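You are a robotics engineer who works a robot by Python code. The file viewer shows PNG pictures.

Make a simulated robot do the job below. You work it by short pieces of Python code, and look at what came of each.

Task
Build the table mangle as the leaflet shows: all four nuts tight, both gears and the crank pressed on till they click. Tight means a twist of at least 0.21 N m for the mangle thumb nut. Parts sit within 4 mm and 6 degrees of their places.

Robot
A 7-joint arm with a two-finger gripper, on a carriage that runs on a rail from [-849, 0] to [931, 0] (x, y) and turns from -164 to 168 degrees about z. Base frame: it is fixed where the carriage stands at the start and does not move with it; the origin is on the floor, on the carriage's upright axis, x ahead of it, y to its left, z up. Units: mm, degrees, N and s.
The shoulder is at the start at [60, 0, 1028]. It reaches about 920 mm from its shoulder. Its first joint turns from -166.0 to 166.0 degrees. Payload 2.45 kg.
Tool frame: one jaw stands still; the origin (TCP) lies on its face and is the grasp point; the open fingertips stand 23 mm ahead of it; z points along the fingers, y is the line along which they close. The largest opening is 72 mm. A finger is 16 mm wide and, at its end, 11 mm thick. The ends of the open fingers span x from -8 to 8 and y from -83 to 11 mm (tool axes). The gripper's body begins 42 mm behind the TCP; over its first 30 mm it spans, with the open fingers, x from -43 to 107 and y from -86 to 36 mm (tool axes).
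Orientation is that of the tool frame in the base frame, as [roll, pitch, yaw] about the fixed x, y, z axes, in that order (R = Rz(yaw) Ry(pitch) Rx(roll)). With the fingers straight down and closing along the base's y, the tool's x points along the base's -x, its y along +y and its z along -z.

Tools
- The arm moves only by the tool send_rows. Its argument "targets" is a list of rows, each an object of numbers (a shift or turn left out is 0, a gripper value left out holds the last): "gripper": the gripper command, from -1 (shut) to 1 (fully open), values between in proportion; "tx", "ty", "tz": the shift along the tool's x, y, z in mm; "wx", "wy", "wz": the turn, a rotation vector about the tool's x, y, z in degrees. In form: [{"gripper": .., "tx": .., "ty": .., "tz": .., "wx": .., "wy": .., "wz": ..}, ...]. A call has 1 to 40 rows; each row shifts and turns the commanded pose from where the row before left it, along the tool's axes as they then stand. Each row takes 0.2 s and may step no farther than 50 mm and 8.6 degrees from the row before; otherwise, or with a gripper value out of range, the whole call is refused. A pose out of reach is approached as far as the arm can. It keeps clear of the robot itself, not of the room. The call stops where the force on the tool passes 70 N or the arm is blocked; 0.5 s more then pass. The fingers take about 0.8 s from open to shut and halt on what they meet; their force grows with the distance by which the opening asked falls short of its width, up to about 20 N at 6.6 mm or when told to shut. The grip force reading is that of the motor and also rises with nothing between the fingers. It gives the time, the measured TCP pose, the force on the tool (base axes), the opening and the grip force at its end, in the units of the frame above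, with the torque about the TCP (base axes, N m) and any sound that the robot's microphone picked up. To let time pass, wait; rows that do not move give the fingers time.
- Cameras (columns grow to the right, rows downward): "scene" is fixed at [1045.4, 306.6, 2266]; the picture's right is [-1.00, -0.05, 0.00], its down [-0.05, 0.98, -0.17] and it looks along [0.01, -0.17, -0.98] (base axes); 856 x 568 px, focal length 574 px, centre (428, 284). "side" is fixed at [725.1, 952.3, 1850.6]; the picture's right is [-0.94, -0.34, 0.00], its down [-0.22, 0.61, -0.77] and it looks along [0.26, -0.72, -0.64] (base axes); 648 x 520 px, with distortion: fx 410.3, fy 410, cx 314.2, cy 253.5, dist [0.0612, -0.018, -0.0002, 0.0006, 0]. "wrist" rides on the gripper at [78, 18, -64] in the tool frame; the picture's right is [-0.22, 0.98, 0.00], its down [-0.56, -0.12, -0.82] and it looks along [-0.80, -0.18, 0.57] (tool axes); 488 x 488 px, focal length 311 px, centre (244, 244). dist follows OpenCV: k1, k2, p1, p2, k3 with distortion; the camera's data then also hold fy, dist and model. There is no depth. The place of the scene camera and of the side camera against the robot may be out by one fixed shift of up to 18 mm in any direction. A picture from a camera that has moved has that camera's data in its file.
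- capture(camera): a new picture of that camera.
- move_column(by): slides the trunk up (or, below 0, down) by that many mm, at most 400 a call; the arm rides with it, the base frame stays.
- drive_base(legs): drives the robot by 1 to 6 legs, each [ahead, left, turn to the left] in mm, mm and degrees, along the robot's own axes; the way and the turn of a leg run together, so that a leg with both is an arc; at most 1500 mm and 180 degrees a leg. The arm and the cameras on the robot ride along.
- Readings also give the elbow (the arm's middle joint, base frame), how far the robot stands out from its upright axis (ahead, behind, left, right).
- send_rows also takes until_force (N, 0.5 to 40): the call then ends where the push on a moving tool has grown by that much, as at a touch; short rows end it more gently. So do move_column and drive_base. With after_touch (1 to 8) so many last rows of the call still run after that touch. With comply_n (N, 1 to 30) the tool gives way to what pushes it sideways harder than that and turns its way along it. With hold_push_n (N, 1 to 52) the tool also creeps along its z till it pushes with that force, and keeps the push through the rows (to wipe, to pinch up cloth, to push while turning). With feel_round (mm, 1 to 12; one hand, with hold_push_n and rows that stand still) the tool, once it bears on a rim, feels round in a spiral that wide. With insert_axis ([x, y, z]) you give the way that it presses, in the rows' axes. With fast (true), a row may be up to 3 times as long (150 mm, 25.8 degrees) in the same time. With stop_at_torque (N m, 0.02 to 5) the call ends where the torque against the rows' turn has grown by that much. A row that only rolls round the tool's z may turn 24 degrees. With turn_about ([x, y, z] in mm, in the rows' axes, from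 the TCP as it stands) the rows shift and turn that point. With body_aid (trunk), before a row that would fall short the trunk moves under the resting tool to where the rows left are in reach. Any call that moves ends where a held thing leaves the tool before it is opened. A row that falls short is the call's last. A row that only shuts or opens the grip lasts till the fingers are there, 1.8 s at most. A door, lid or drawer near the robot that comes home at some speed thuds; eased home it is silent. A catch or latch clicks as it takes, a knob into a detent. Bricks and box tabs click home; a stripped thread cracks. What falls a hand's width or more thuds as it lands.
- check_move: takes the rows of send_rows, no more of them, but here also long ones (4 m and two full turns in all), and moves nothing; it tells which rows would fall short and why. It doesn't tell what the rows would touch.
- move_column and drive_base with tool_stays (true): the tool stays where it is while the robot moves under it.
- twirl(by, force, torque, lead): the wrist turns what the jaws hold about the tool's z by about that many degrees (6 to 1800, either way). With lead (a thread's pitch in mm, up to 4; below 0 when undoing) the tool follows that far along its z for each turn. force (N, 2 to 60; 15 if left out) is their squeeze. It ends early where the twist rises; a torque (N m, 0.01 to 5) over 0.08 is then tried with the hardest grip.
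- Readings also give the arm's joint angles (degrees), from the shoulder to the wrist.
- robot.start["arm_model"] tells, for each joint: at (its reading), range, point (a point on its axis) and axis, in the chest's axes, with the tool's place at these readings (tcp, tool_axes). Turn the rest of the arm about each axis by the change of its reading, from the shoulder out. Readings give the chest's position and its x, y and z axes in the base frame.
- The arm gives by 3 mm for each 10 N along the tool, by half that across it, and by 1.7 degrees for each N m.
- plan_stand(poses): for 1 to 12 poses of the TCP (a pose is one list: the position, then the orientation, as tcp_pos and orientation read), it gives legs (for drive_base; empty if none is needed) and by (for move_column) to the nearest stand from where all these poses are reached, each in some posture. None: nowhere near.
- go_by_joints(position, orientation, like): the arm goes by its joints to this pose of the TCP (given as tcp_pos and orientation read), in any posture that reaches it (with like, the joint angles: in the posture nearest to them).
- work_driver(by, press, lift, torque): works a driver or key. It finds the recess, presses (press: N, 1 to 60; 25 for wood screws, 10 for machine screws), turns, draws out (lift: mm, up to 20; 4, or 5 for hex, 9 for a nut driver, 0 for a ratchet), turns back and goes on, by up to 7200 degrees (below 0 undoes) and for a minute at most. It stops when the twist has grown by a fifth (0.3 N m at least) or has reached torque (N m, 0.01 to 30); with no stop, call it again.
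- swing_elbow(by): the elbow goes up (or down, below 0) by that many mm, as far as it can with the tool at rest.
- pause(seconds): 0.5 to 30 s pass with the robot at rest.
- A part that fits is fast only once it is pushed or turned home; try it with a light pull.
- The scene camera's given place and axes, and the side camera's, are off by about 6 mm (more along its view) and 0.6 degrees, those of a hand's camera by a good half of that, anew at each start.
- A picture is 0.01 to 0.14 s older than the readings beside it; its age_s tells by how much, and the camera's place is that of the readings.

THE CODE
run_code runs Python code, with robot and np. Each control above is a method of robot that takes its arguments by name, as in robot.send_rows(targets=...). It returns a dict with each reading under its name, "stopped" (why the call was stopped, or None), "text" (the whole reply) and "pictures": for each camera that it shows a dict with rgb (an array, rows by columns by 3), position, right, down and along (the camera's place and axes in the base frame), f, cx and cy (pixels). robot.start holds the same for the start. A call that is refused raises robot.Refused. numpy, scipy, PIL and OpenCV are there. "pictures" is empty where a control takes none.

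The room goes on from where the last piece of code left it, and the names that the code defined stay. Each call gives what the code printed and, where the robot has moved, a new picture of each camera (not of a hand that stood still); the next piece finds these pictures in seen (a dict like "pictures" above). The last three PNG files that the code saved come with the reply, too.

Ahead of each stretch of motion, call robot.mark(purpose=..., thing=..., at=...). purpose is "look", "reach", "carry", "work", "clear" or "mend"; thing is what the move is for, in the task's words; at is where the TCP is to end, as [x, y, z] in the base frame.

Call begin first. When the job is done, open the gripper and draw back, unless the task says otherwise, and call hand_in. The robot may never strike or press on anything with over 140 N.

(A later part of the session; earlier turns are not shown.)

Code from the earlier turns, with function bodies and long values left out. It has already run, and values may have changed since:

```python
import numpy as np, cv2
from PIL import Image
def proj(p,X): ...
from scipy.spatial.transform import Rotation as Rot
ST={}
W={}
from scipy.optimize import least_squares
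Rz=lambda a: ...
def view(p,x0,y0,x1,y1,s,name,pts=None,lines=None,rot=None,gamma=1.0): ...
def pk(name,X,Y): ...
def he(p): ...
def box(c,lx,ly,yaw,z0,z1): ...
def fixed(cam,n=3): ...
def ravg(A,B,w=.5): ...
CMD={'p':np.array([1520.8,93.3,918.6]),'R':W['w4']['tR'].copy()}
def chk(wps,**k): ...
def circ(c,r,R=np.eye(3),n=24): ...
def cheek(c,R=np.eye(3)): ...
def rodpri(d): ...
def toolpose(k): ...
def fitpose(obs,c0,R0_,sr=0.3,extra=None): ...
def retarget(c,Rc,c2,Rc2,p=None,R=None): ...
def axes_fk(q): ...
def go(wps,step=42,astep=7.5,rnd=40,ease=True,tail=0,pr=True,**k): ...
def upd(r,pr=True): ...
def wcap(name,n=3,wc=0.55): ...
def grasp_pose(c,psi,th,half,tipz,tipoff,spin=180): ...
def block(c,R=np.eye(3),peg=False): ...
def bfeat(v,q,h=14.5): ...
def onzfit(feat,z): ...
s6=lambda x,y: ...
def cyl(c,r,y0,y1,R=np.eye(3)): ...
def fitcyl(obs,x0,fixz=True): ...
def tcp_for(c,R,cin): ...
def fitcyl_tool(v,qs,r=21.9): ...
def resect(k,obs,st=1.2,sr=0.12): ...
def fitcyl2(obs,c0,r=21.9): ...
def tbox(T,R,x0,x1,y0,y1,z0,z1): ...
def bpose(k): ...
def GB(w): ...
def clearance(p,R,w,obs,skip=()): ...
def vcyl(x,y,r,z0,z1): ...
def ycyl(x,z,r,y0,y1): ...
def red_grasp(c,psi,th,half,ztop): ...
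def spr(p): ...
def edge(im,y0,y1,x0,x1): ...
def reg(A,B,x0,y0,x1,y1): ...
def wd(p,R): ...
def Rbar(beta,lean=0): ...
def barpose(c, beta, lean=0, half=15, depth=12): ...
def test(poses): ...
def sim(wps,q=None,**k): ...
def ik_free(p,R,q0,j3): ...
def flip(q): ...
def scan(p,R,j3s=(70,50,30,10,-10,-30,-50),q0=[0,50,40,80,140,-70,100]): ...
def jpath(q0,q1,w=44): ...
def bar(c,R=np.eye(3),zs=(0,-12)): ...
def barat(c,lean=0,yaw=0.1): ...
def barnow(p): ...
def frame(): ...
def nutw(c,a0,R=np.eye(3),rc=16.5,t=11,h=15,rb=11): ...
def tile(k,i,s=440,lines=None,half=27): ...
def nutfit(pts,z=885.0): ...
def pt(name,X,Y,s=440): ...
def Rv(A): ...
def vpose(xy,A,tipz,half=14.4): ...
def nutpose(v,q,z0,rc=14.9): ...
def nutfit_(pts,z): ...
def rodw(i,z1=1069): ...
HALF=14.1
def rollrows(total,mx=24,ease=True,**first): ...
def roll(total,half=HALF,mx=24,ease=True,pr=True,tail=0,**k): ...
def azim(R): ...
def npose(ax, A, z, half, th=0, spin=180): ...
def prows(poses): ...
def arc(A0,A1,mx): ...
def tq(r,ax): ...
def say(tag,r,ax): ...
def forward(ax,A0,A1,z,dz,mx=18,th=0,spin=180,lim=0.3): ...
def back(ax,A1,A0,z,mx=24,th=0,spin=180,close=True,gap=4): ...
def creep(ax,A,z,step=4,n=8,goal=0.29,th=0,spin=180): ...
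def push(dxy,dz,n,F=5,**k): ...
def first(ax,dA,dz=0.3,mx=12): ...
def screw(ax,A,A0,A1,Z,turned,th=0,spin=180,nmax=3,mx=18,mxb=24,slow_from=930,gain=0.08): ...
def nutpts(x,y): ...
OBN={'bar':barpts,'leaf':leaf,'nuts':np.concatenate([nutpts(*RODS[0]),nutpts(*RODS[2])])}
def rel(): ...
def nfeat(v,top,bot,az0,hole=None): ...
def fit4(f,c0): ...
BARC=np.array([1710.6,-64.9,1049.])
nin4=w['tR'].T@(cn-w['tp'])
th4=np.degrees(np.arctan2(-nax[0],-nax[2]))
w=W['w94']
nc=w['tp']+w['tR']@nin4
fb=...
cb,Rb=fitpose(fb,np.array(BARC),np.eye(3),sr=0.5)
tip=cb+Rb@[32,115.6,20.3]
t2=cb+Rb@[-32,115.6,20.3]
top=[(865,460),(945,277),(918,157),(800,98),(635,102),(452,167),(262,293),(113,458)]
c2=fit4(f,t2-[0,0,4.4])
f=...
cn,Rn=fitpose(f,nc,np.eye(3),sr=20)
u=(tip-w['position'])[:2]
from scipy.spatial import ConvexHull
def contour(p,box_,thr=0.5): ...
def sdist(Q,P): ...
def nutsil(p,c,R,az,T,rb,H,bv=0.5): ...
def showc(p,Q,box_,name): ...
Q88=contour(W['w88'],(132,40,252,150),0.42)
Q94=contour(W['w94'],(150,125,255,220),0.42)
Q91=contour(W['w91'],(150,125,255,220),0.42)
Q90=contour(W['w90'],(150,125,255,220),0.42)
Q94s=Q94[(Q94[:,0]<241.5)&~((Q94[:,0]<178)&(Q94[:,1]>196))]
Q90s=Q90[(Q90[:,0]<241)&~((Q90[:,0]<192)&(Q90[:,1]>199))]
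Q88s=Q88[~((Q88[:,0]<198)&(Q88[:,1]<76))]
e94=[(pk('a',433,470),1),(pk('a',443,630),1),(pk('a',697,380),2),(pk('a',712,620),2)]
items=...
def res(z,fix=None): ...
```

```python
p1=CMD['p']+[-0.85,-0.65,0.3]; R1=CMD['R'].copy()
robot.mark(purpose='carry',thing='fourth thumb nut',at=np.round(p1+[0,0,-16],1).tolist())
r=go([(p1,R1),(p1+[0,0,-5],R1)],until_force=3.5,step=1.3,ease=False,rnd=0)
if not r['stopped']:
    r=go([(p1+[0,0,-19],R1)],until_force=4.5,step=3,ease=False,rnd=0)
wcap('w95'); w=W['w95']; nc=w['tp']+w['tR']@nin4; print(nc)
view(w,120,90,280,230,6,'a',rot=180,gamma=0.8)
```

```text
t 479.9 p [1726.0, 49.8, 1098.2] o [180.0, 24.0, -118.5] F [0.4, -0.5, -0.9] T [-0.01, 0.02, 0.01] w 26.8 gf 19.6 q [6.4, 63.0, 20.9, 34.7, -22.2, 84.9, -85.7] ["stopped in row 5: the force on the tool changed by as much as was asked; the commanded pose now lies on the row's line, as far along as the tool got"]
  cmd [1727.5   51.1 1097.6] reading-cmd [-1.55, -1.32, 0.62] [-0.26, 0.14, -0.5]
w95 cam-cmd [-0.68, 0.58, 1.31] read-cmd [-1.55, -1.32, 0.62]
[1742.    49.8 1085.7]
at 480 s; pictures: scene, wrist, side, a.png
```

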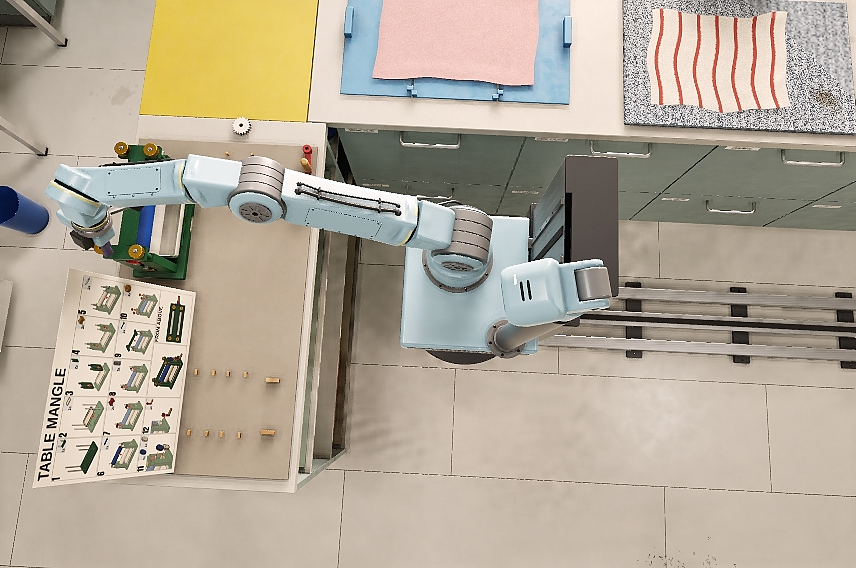

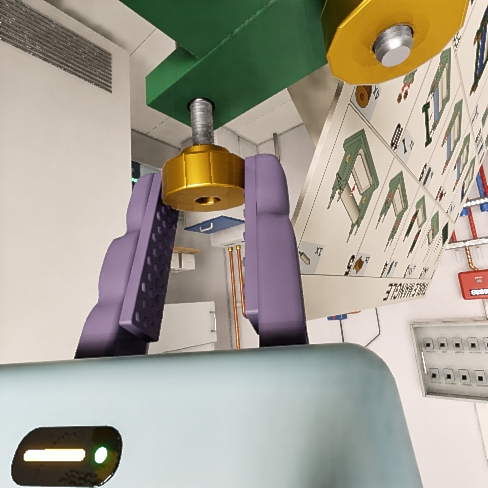

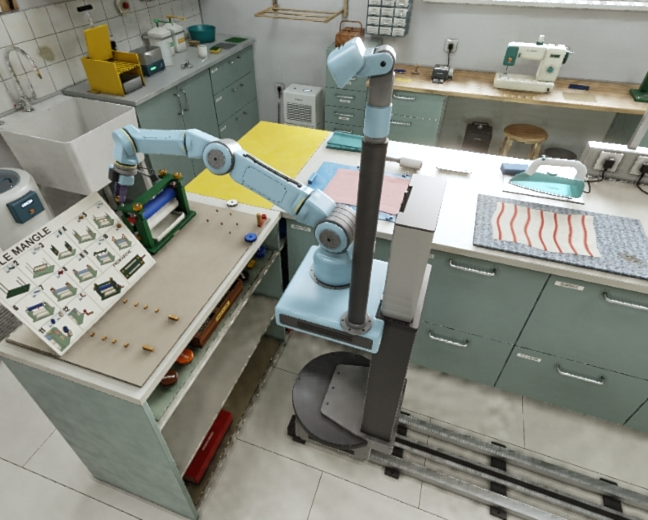

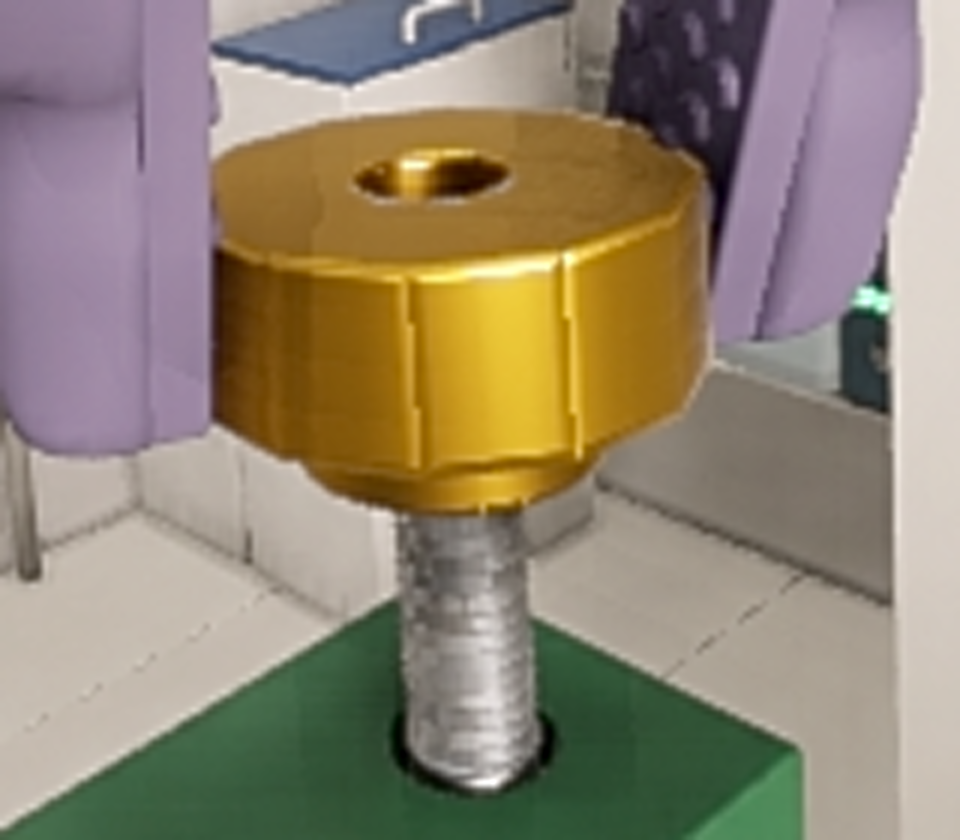

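```python
ax_=(CMD['R'].T@[0,0,-1.]).round(4).tolist(); print(ax_)
robot.mark(purpose='work',thing='fourth thumb nut',at=np.round(CMD['p']+[0,0,-16],1).tolist())
r=robot.send_rows(targets=[{'tx':0.0}]*3,hold_push_n=5,feel_round=2.5,insert_axis=ax_); upd(r)
CMD['p'],CMD['R']=ST['p'].copy(),ST['R'].copy()
wcap('w96'); w=W['w96']; nc=w['tp']+w['tR']@nin4; print(nc)
view(w,120,90,280,230,6,'a',rot=180,gamma=0.8)
```

```text
[0.4115, 0.0, 0.9114]
t 485.6 p [1728.9, 51.5, 1080.8] o [-179.8, 24.1, -118.5] F [-0.2, -0.4, 0.9] T [0.05, -0.04, -0.04] w 26.8 gf 20.1 q [6.6, 63.7, 21.1, 36.4, -21.4, 82.0, -84.9] ['mean force: [0.25, -0.14, 2.44]', 'the tool went since the first touch: [1.7, 1.3, -16.3]', 'stopped in row 3: it sank and bears again, or is held from two sides; the commanded pose is now the measured one']
w96 cam-cmd [-0.83, 1.22, 0.93] read-cmd [0.0, 0.0, 0.0]
[1743.7   50.6 1068.7]
at 486 s; pictures: scene, wrist, side, a.png
```

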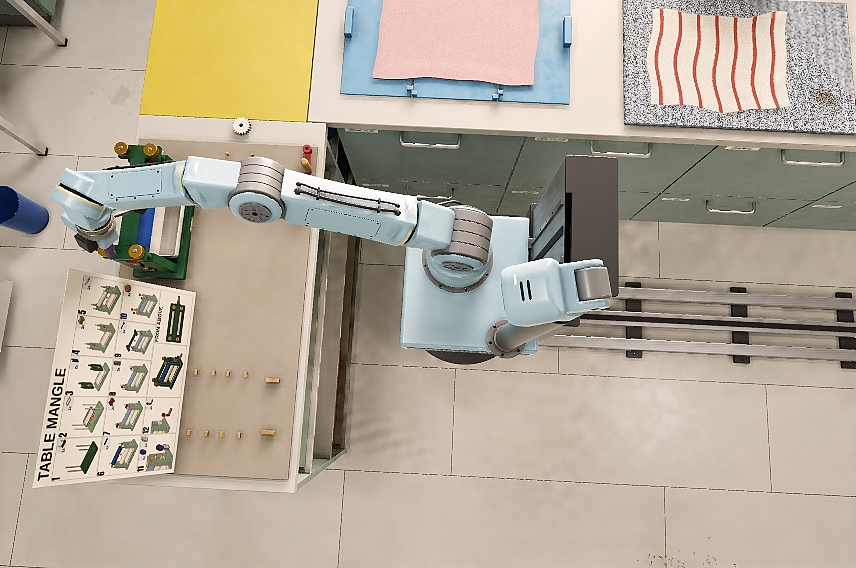

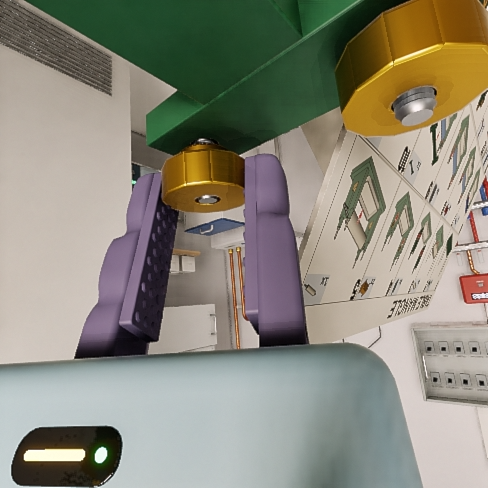

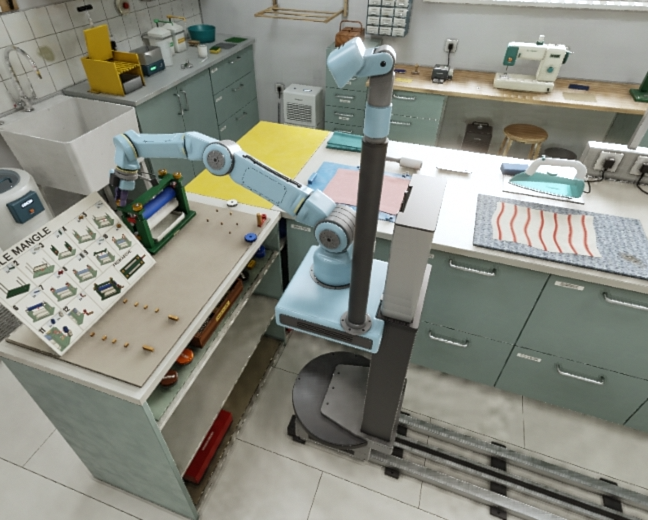

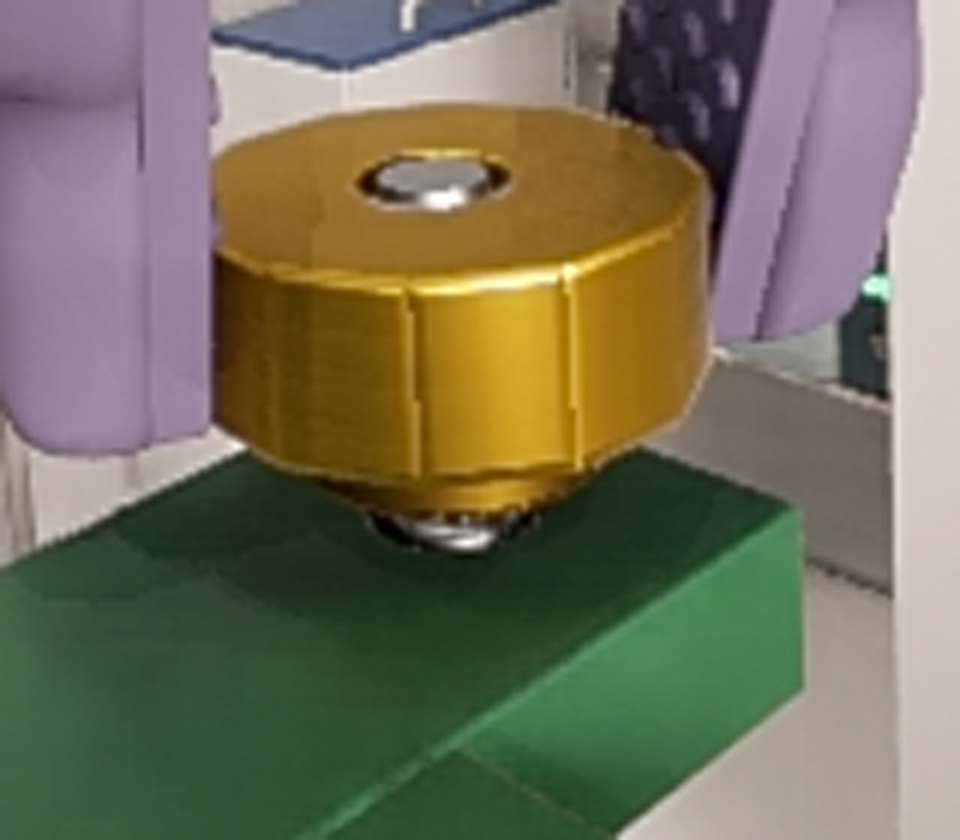

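```python
AX=(CMD['p']+CMD['R']@nin4)[:2]; print(AX)
for a in (-15,-18,-20):
    R=Rz(a-61.5)@CMD['R']; c=np.r_[AX,CMD['p'][2]]; print(a,clearance(c+Rz(a-61.5)@(CMD['p']-c),R,37,OBN),clearance(*npose(AX,a,1055,HALF+4,33,0),37,OBN))
robot.mark(purpose='work',thing='far-left thumb nut',at=np.round(npose(AX,-18,1055,HALF,th4,0)[0],1).tolist())
r=first(AX,-79.5,dz=0.5,mx=8)
```

```text
[1743.9   50.3]
-15 {'bar': ('fix', 7.8), 'leaf': ('body', 15.5), 'nuts': ('mov', 37.3)} {'bar': ('mov', 6.6), 'leaf': ('body', 19.1), 'nuts': ('mov', 34.2)}
-18 {'bar': ('mov', 7.8), 'leaf': ('body', 13.6), 'nuts': ('mov', 36.1)} {'bar': ('mov', 6.5), 'leaf': ('body', 16.6), 'nuts': ('mov', 33.3)}
-20 {'bar': ('mov', 7.7), 'leaf': ('body', 12.5), 'nuts': ('mov', 35.3)} {'bar': ('mov', 6.5), 'leaf': ('body', 14.9), 'nuts': ('mov', 32.7)}
first t 488.1 A 162.0 F [-1.9, -3.2, -6.5] Tz -0.01 Tax 0.024 w 26.8 gf 19.8 e [-0.1, -0.1, -0.4] q [-12, 59, -12, 46, -17, 63, 8]  []
at 488 s; pictures: scene, wrist, side
```

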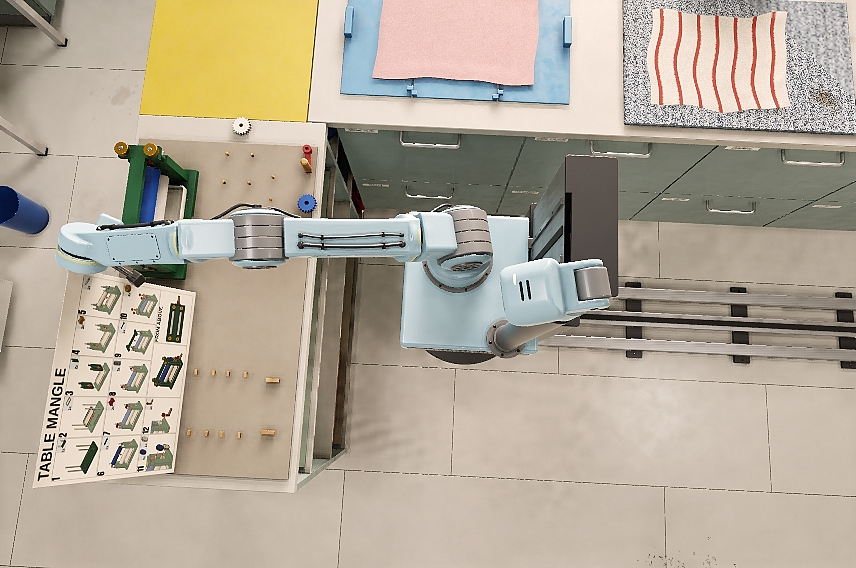

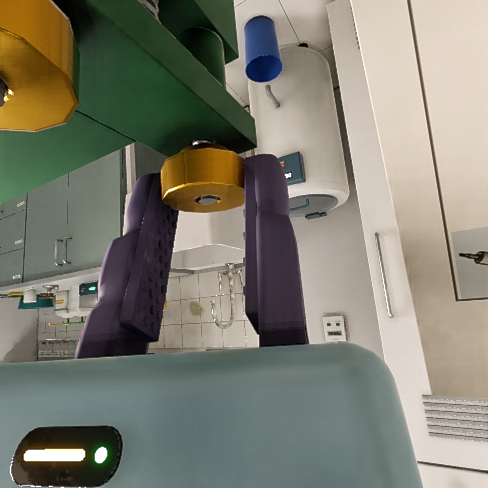

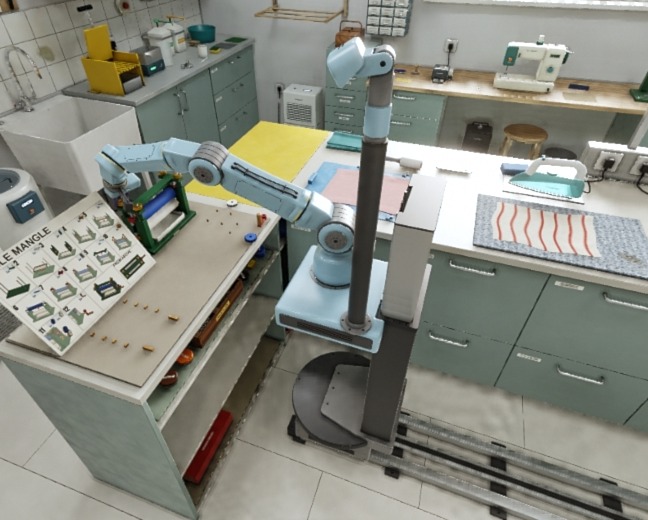

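```python
AX=AX+[-0.3,-0.4]; A=-18; Z=1054.8; turned=75; TH=33
robot.mark(purpose='work',thing='far-left thumb nut',at=np.round(npose(AX,-20,Z,HALF,33,0)[0],1).tolist())
r,AX,A,Z,turned=screw(AX,A,70,-20,Z,turned,th=TH,spin=0,nmax=2,mx=12,mxb=14,gain=0.05,slow_from=960)
wcap('w97'); view(W['w97'],120,100,290,240,6,'a',rot=180,gamma=0.7)
```

```text
back t 491.6 A -109.7 F [1.3, -0.6, 0.0] Tz 0.03 Tax 0.043 w 26.8 gf 19.6 e [-0.6, -0.9, 1.9] q [13, 67, 36, 36, -25, 83, -94]  []
fwd t 493.8 A 160.2 F [0.1, -1.8, 0.3] Tz 0.04 Tax 0.043 w 26.8 gf 20.0 e [-0.7, -1.4, 1.3] q [-16, 55, -16, 58, -16, 46, 20]  []
back t 497.5 A -110.2 F [0.3, -1.7, 0.3] Tz -0.04 Tax -0.012 w 26.8 gf 19.8 e [-0.4, 0.4, 2.4] q [13, 66, 36, 37, -25, 82, -94]  []
fwd t 499.6 A 160.2 F [-0.3, -3.7, 0.1] Tz 0.04 Tax 0.051 w 26.8 gf 19.6 e [-0.1, -0.4, 1.9] q [-16, 55, -16, 57, -16, 46, 20]  []
turned 255 Z 1054.175 ax [1743.6   49.7]
w97 cam-cmd [-0.85, -0.28, 2.12] read-cmd [-0.11, -0.43, 1.88]
at 500 s; pictures: scene, wrist, side, a.png
```

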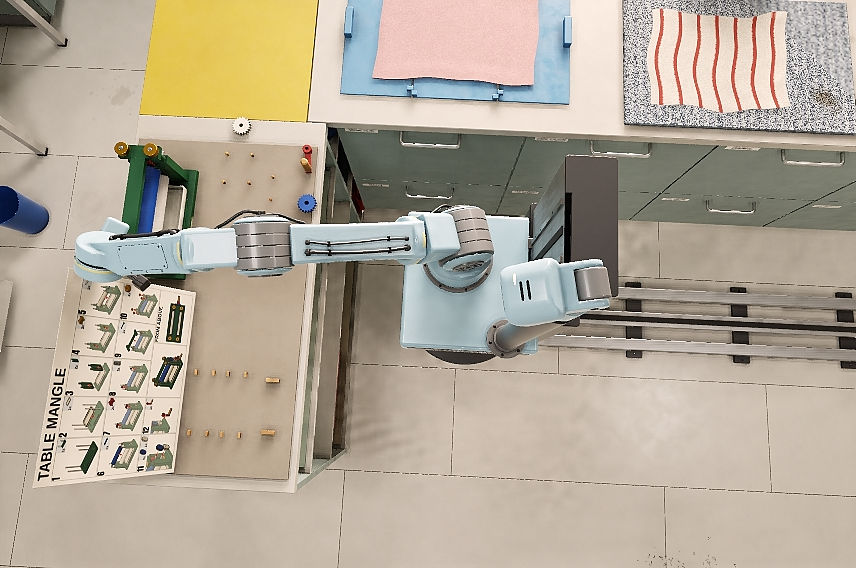

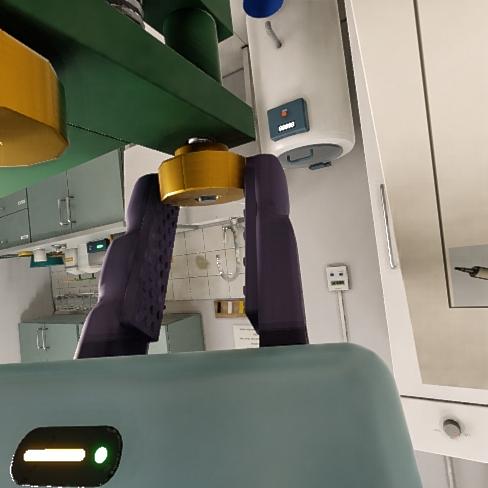

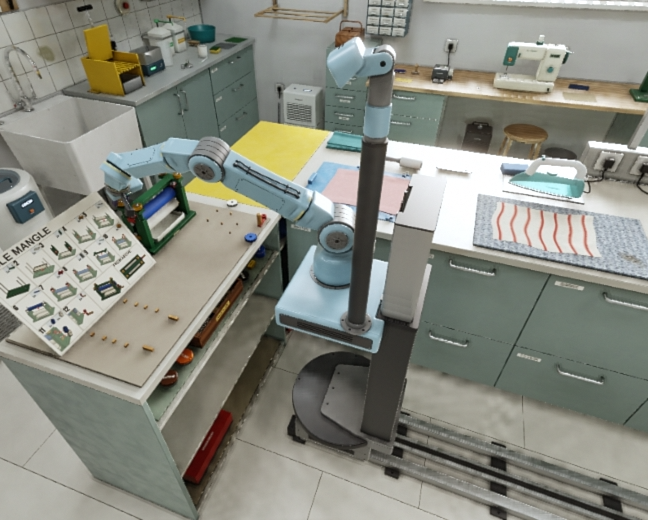

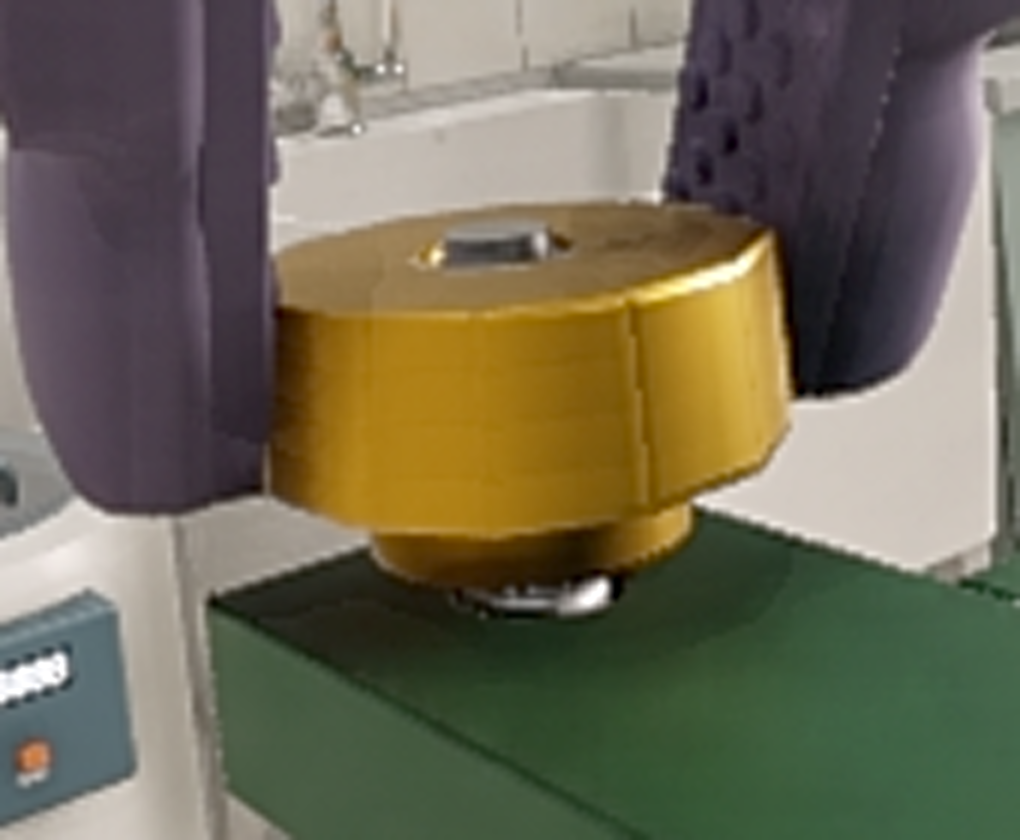

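```python
Z-=0.7
robot.mark(purpose='work',thing='far-left thumb nut',at=np.round(npose(AX,-20,Z-2,HALF,33,0)[0],1).tolist())
r,AX,A,Z,turned=screw(AX,A,70,-20,Z,turned,th=TH,spin=0,nmax=6,mx=12,mxb=14,gain=0.04,slow_from=960)
wcap('w98'); view(W['w98'],120,100,290,240,6,'a',rot=180,gamma=0.7)
```

```text
back t 503.4 A -110.0 F [1.6, 0.6, 0.7] Tz 0.02 Tax 0.01 w 26.8 gf 20.0 e [1.4, 2.6, 2.9] q [13, 66, 36, 37, -25, 81, -93]  []
fwd t 505.6 A 160.3 F [2.7, -4.0, -0.5] Tz 0.08 Tax 0.039 w 26.8 gf 19.6 e [1.6, -0.4, 3.3] q [-16, 55, -16, 57, -16, 46, 20]  []
back t 509.1 A -110.1 F [-0.6, -0.9, -0.7] Tz 0.05 Tax 0.064 w 26.8 gf 19.8 e [-0.2, 1.4, 1.5] q [13, 67, 36, 36, -26, 82, -94]  []
fwd t 511.3 A 159.9 F [1.7, -3.1, 0.0] Tz 0.05 Tax 0.031 w 26.8 gf 19.6 e [-0.7, -0.3, 2.2] q [-16, 55, -16, 57, -16, 46, 20]  []
back t 514.7 A -110.3 F [-1.9, -1.2, -0.1] Tz 0.01 Tax 0.03 w 26.8 gf 20.1 e [-0.9, 1.6, 2.6] q [13, 67, 36, 37, -26, 82, -93]  []
fwd t 517.0 A 159.4 F [0.8, -4.5, 0.6] Tz 0.05 Tax 0.045 w 26.8 gf 20.1 e [0.2, -1.1, 2.7] q [-16, 55, -16, 57, -16, 46, 21]  []
back t 520.7 A -110.2 F [-2.1, -0.3, 0.7] Tz 0.02 Tax 0.025 w 26.8 gf 20.4 e [-0.3, 1.9, 2.1] q [13, 67, 36, 37, -26, 82, -94]  []
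fwd t 522.9 A 159.4 F [-1.0, -2.2, 0.2] Tz 0.01 Tax 0.028 w 26.8 gf 20.2 e [0.5, 0.1, 3.0] q [-16, 55, -16, 57, -16, 46, 21]  []
back t 526.0 A -110.5 F [-1.1, 0.7, 1.1] Tz -0.01 Tax -0.02 w 26.8 gf 20.0 e [0.3, 2.4, 3.1] q [13, 67, 36, 37, -26, 82, -93]  []
fwd t 528.3 A 159.4 F [-0.6, -2.5, -0.5] Tz 0.04 Tax 0.054 w 26.8 gf 20.2 e [-0.6, -1.1, 2.7] q [-16, 55, -16, 57, -16, 46, 21]  []
back t 531.4 A -110.3 F [-3.6, 0.2, -0.1] Tz -0.02 Tax -0.022 w 26.8 gf 20.1 e [0.5, 1.8, 2.8] q [13, 67, 36, 36, -26, 82, -94]  []
fwd t 533.6 A 159.2 F [-0.8, -2.9, 0.6] Tz 0.03 Tax 0.047 w 26.8 gf 19.7 e [-0.1, -0.9, 2.8] q [-15, 55, -14, 57, -19, 46, 22]  []
turned 795 Z 1051.6 ax [1743.7   48.9]
w98 cam-cmd [0.29, -0.26, 3.23] read-cmd [-0.14, -0.89, 2.75]
at 534 s; pictures: scene, wrist, side, a.png
```

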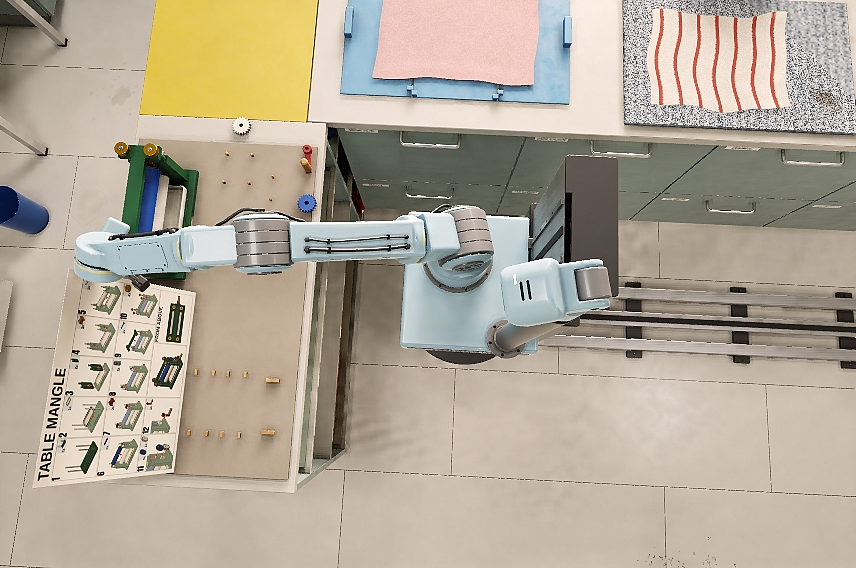

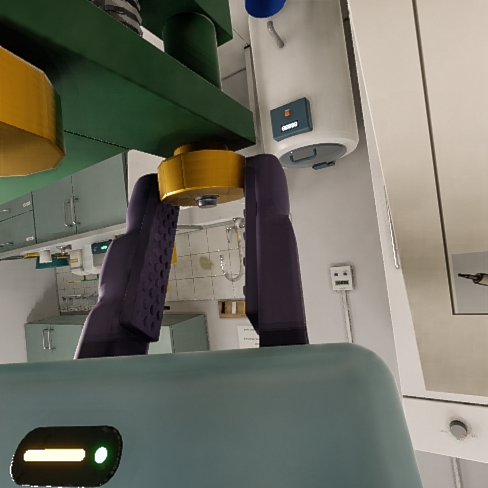

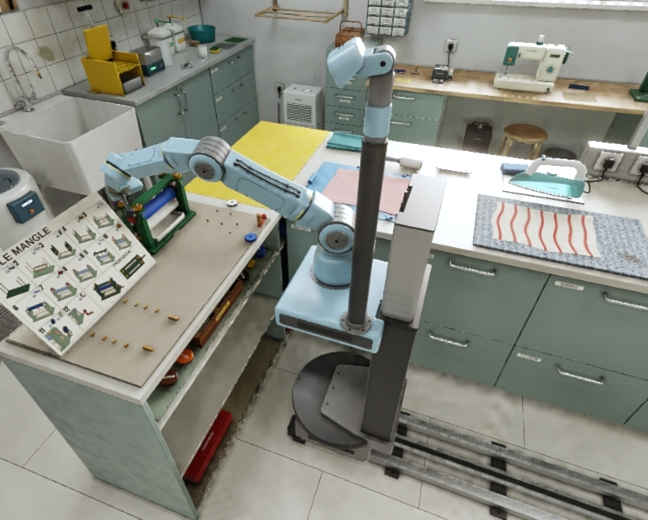

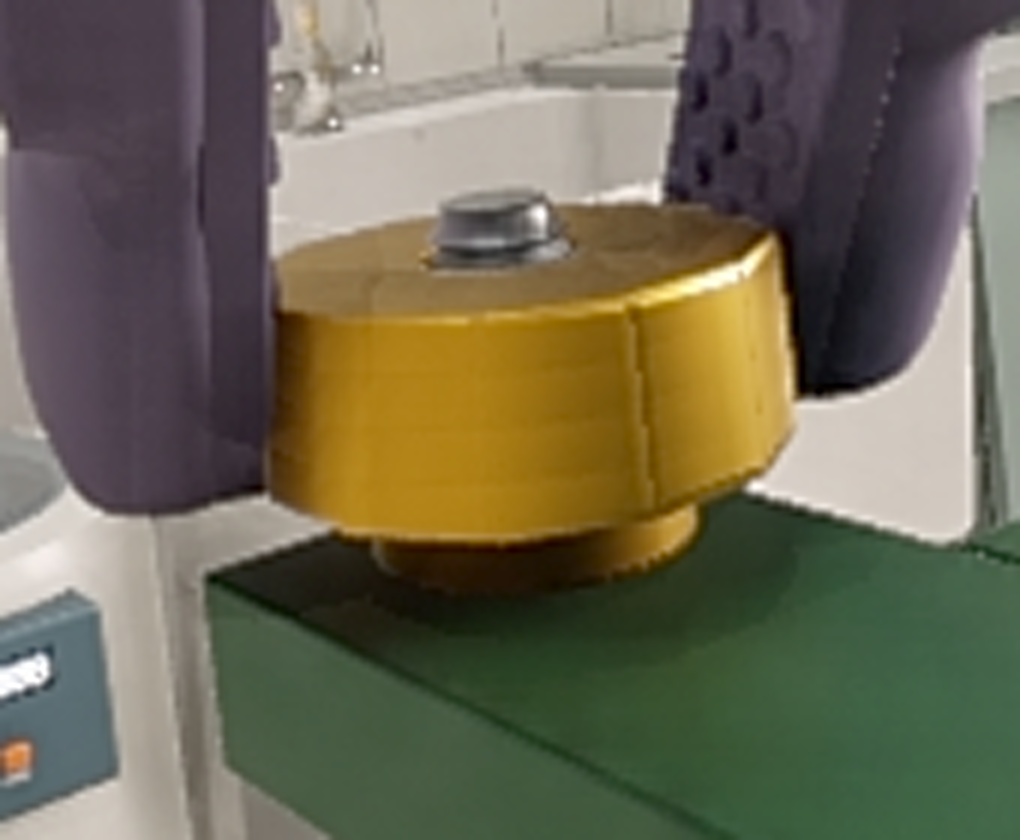

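```python
robot.mark(purpose='work',thing='far-left thumb nut',at=np.round(npose(AX,-20,Z+1,HALF,33,0)[0],1).tolist())
r,AX,A,Z,turned=screw(AX,A,70,-20,Z,turned,th=TH,spin=0,nmax=5,mx=12,mxb=14,gain=0.04,slow_from=960)
print(A)
wcap('w99'); view(W['w99'],120,100,290,240,6,'a',rot=180,gamma=0.7)
```

```text
back t 536.7 A -110.3 F [-2.2, -1.0, -0.3] Tz -0.02 Tax -0.005 w 26.8 gf 20.3 e [1.0, 1.7, 2.0] q [13, 67, 38, 37, -27, 82, -92]  []
fwd t 538.9 A 159.6 F [-0.5, -2.7, -0.2] Tz 0.03 Tax 0.041 w 26.8 gf 19.6 e [0.5, 0.5, 3.7] q [-15, 55, -14, 57, -19, 46, 22]  []
back t 542.3 A -110.6 F [0.6, 0.4, 0.7] Tz 0.04 Tax 0.033 w 26.8 gf 20.3 e [0.6, 2.6, 2.7] q [14, 67, 38, 38, -27, 80, -92]  []
fwd t 544.5 A 159.4 F [-0.5, -2.2, 0.4] Tz -0.02 Tax -0.01 w 26.8 gf 19.9 e [0.8, 0.6, 3.7] q [-14, 55, -12, 57, -21, 46, 24]  []
back t 547.6 A -110.7 F [-1.2, 1.4, 0.3] Tz 0.06 Tax 0.042 w 26.8 gf 19.9 e [0.5, 4.0, 3.3] q [14, 67, 40, 37, -29, 81, -92]  []
fwd t 550.5 A 159.2 F [-2.9, -3.7, 0.5] Tz -0.01 Tax 0.042 w 26.8 gf 20.0 e [-0.1, 0.2, 3.4] q [-14, 55, -13, 57, -20, 47, 23]  []
back t 553.9 A -110.4 F [-2.5, -0.3, 0.1] Tz 0.02 Tax 0.028 w 26.8 gf 19.6 e [0.1, 2.9, 3.1] q [14, 67, 39, 37, -28, 81, -92]  []
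fwd t 555.6 A -142.6 F [1.4, -0.2, 0.2] Tz -0.1 Tax -0.111 w 26.8 gf 20.4 e [1.1, 2.9, 3.1] q [14, 57, 32, 59, -22, 48, -46] stopped in row 6: the torque grew by the amount asked; the commanded p []
turned 1097.4910681981632 Z 1050.5496837909784 ax [1743.5   48.6]
37.50893180183665
w99 cam-cmd [1.69, 1.64, 4.42] read-cmd [1.05, 2.91, 3.1]
at 556 s; pictures: scene, wrist, side, a.png
```

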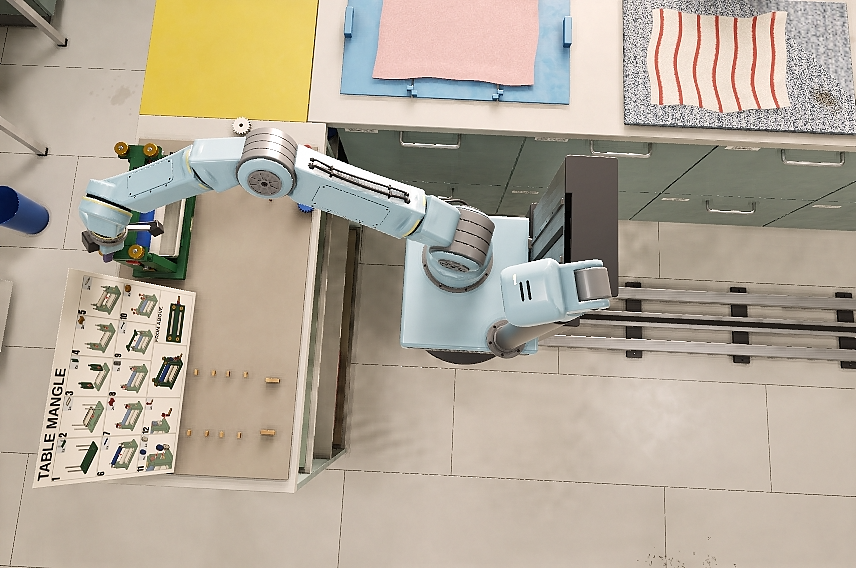

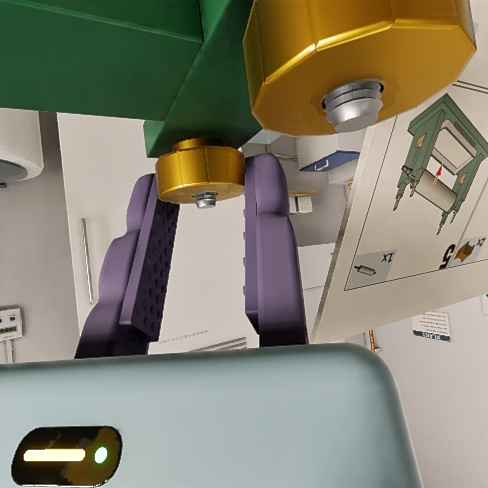

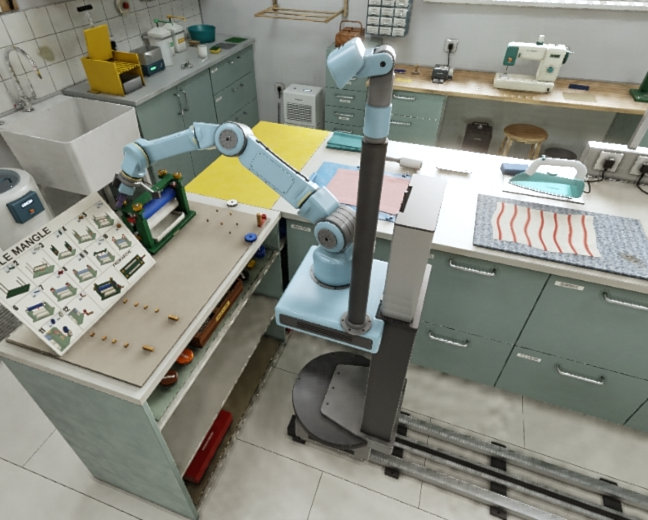

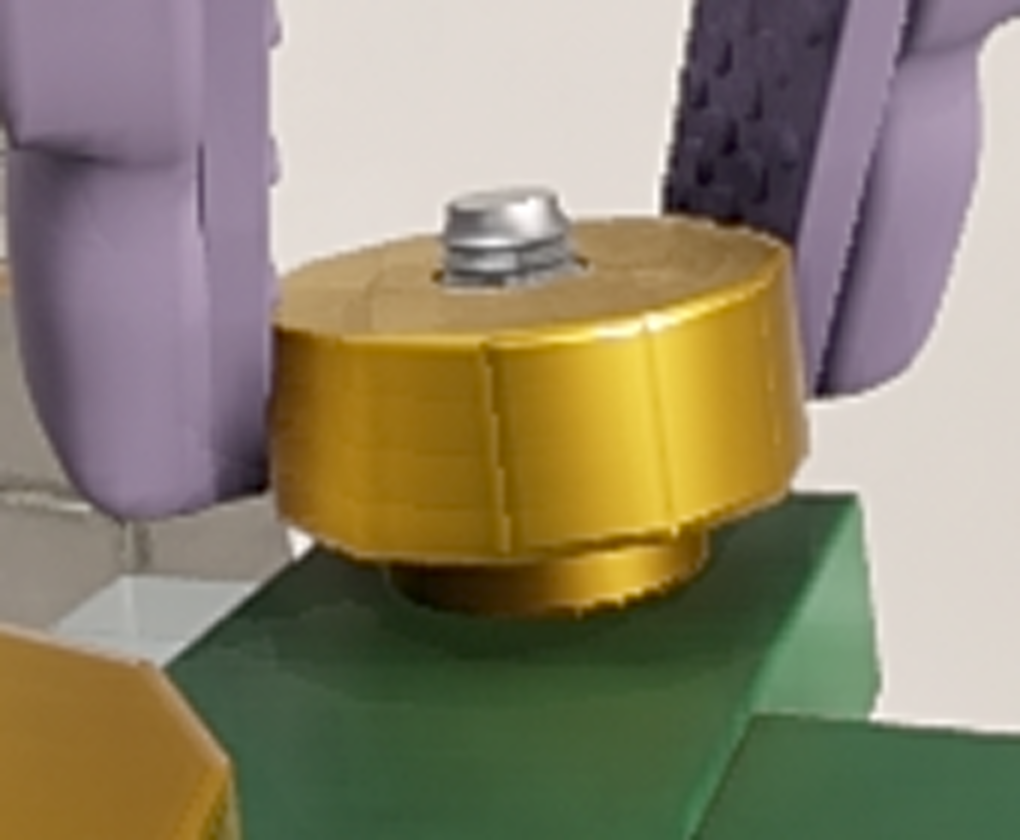

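```python
robot.mark(purpose='work',thing='far-left thumb nut',at=np.round(ST['p'],1).tolist())
r,A=creep(AX+[0,0],A,Z,step=3,n=5,goal=0.30,th=TH,spin=0)
print(A,r['text'])
```

```text
creep t 556.1 A -144.3 F [1.7, -0.2, 0.3] Tz 0.38 Tax 0.366 w 26.8 gf 20.1 e [1.0, 2.2, 3.6] q [13, 56, 31, 60, -21, 47, -44]  []
34.50893180183665 clock: 556.1
tcp_pos: [1730.9, 58.5, 1077.8]
orientation: [179.8, 33.5, -144.3]
contact_force: [1.7, -0.2, 0.3]
ft_torque: [0.04, 0.02, 0.38]
width: 26.8
gripper_force: 20.1
joint angles: [13.1, 56.4, 31.1, 59.6, -21.2, 46.8, -44.1]
elbow: [1341.5, -60.6, 1306.7]
joints allow a turn about the tool's z of: [260.0, -140.0]
trunk travel left (down, up): [-591.0, -1.0]
robot x, y, heading: [932.1, 0.8, -0.2]
stands out: [845.0, 1989.0, 232.0, 219.0]
chest position: [928.3, -0.4, 1108.7]
chest axes: [[1.0, -0.0059, -0.0002], [0.0059, 1.0, 0.0], [0.0002, 0.0, 1.0]]
at 556 s; pictures: scene, wrist, side
```

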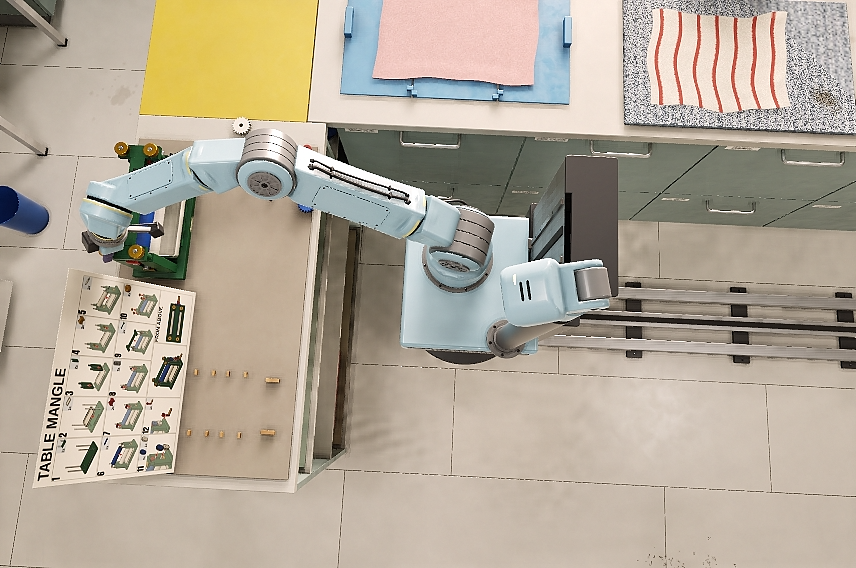

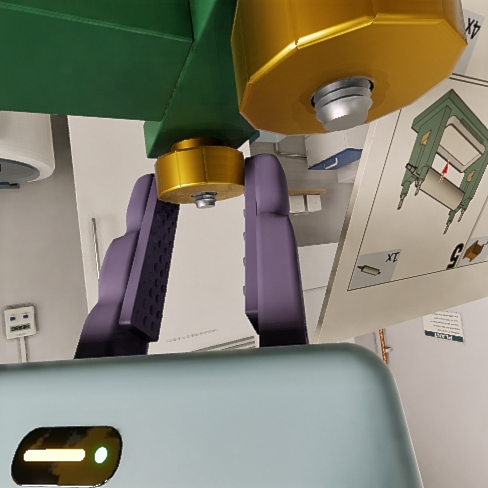

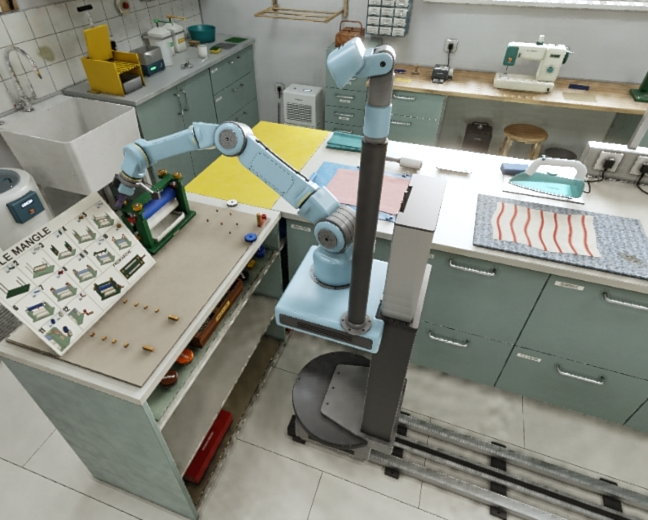

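```python
def visible(X):
    out=[]
    for k,p in W.items():
        if 'position' not in p: continue
        d=np.array(X)-np.array(p['position']); z=d@np.array(p['along'])
        if z<20: continue
        q=proj(p,X)
        if 10<q[0]<478 and 10<q[1]<(340 if 'tp' in p else 500): out.append((k,int(z),np.round(q).astype(int).tolist()))
    return sorted(out,key=lambda a:a[1])
for nm,X in dict(blue=(1368,-134,882),white=(1557,-336,874),crank=(1379,-275,886),shaftU=(1711,-208,990),shaftL=(1711,-226,946)).items(): print(nm,visible(X)[:14])
sc=fixed('scene'); sd=fixed('side')
view(sc,100,100,340,240,5,'a'); view(sd,120,160,290,270,6,'b'); view(sc,120,390,185,480,12,'c')
```

```text
blue [('w0', 337, [424, 24]), ('w2', 345, [153, 264])]
white [('w16', 179, [397, 234]), ('w15', 210, [366, 143]), ('w8', 227, [466, 118]), ('w48', 267, [457, 292]), ('w49', 269, [452, 292]), ('w47', 280, [450, 284]), ('w54', 282, [456, 280]), ('w53', 289, [454, 275]), ('w52', 290, [453, 275]), ('w55', 301, [440, 253]), ('w6', 361, [201, 329]), ('w34', 397, [119, 321]), ('w38', 398, [118, 320]), ('w36', 424, [207, 277])]
crank [('w45', 164, [240, 333]), ('w6', 338, [25, 332]), ('w0', 370, [294, 66]), ('w33', 379, [27, 291]), ('w36', 379, [54, 304]), ('w39', 387, [66, 290]), ('w2', 454, [203, 314]), ('w74', 462, [24, 253])]
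shaftU [('w25', 74, [262, 126]), ('w24', 76, [275, 127]), ('w14', 93, [283, 152]), ('w13', 94, [295, 151]), ('w87', 120, [83, 20]), ('w79', 127, [129, 20]), ('w48', 128, [284, 148]), ('w49', 131, [276, 150]), ('w81', 132, [126, 41]), ('w12', 139, [301, 213]), ('w54', 139, [301, 158]), ('w47', 141, [285, 145]), ('w23', 143, [286, 178]), ('w53', 146, [302, 154])]
shaftL [('w25', 114, [325, 157]), ('w24', 116, [332, 158]), ('w14', 131, [336, 206]), ('w13', 132, [344, 206]), ('w48', 165, [318, 133]), ('w49', 168, [312, 135]), ('w54', 175, [329, 138]), ('w12', 176, [336, 241]), ('w47', 178, [316, 132]), ('w53', 182, [329, 135]), ('w23', 183, [320, 186]), ('w52', 183, [330, 135]), ('w55', 195, [317, 110]), ('w80', 201, [156, 103])]
at 556 s; pictures: a.png, b.png, c.png
```

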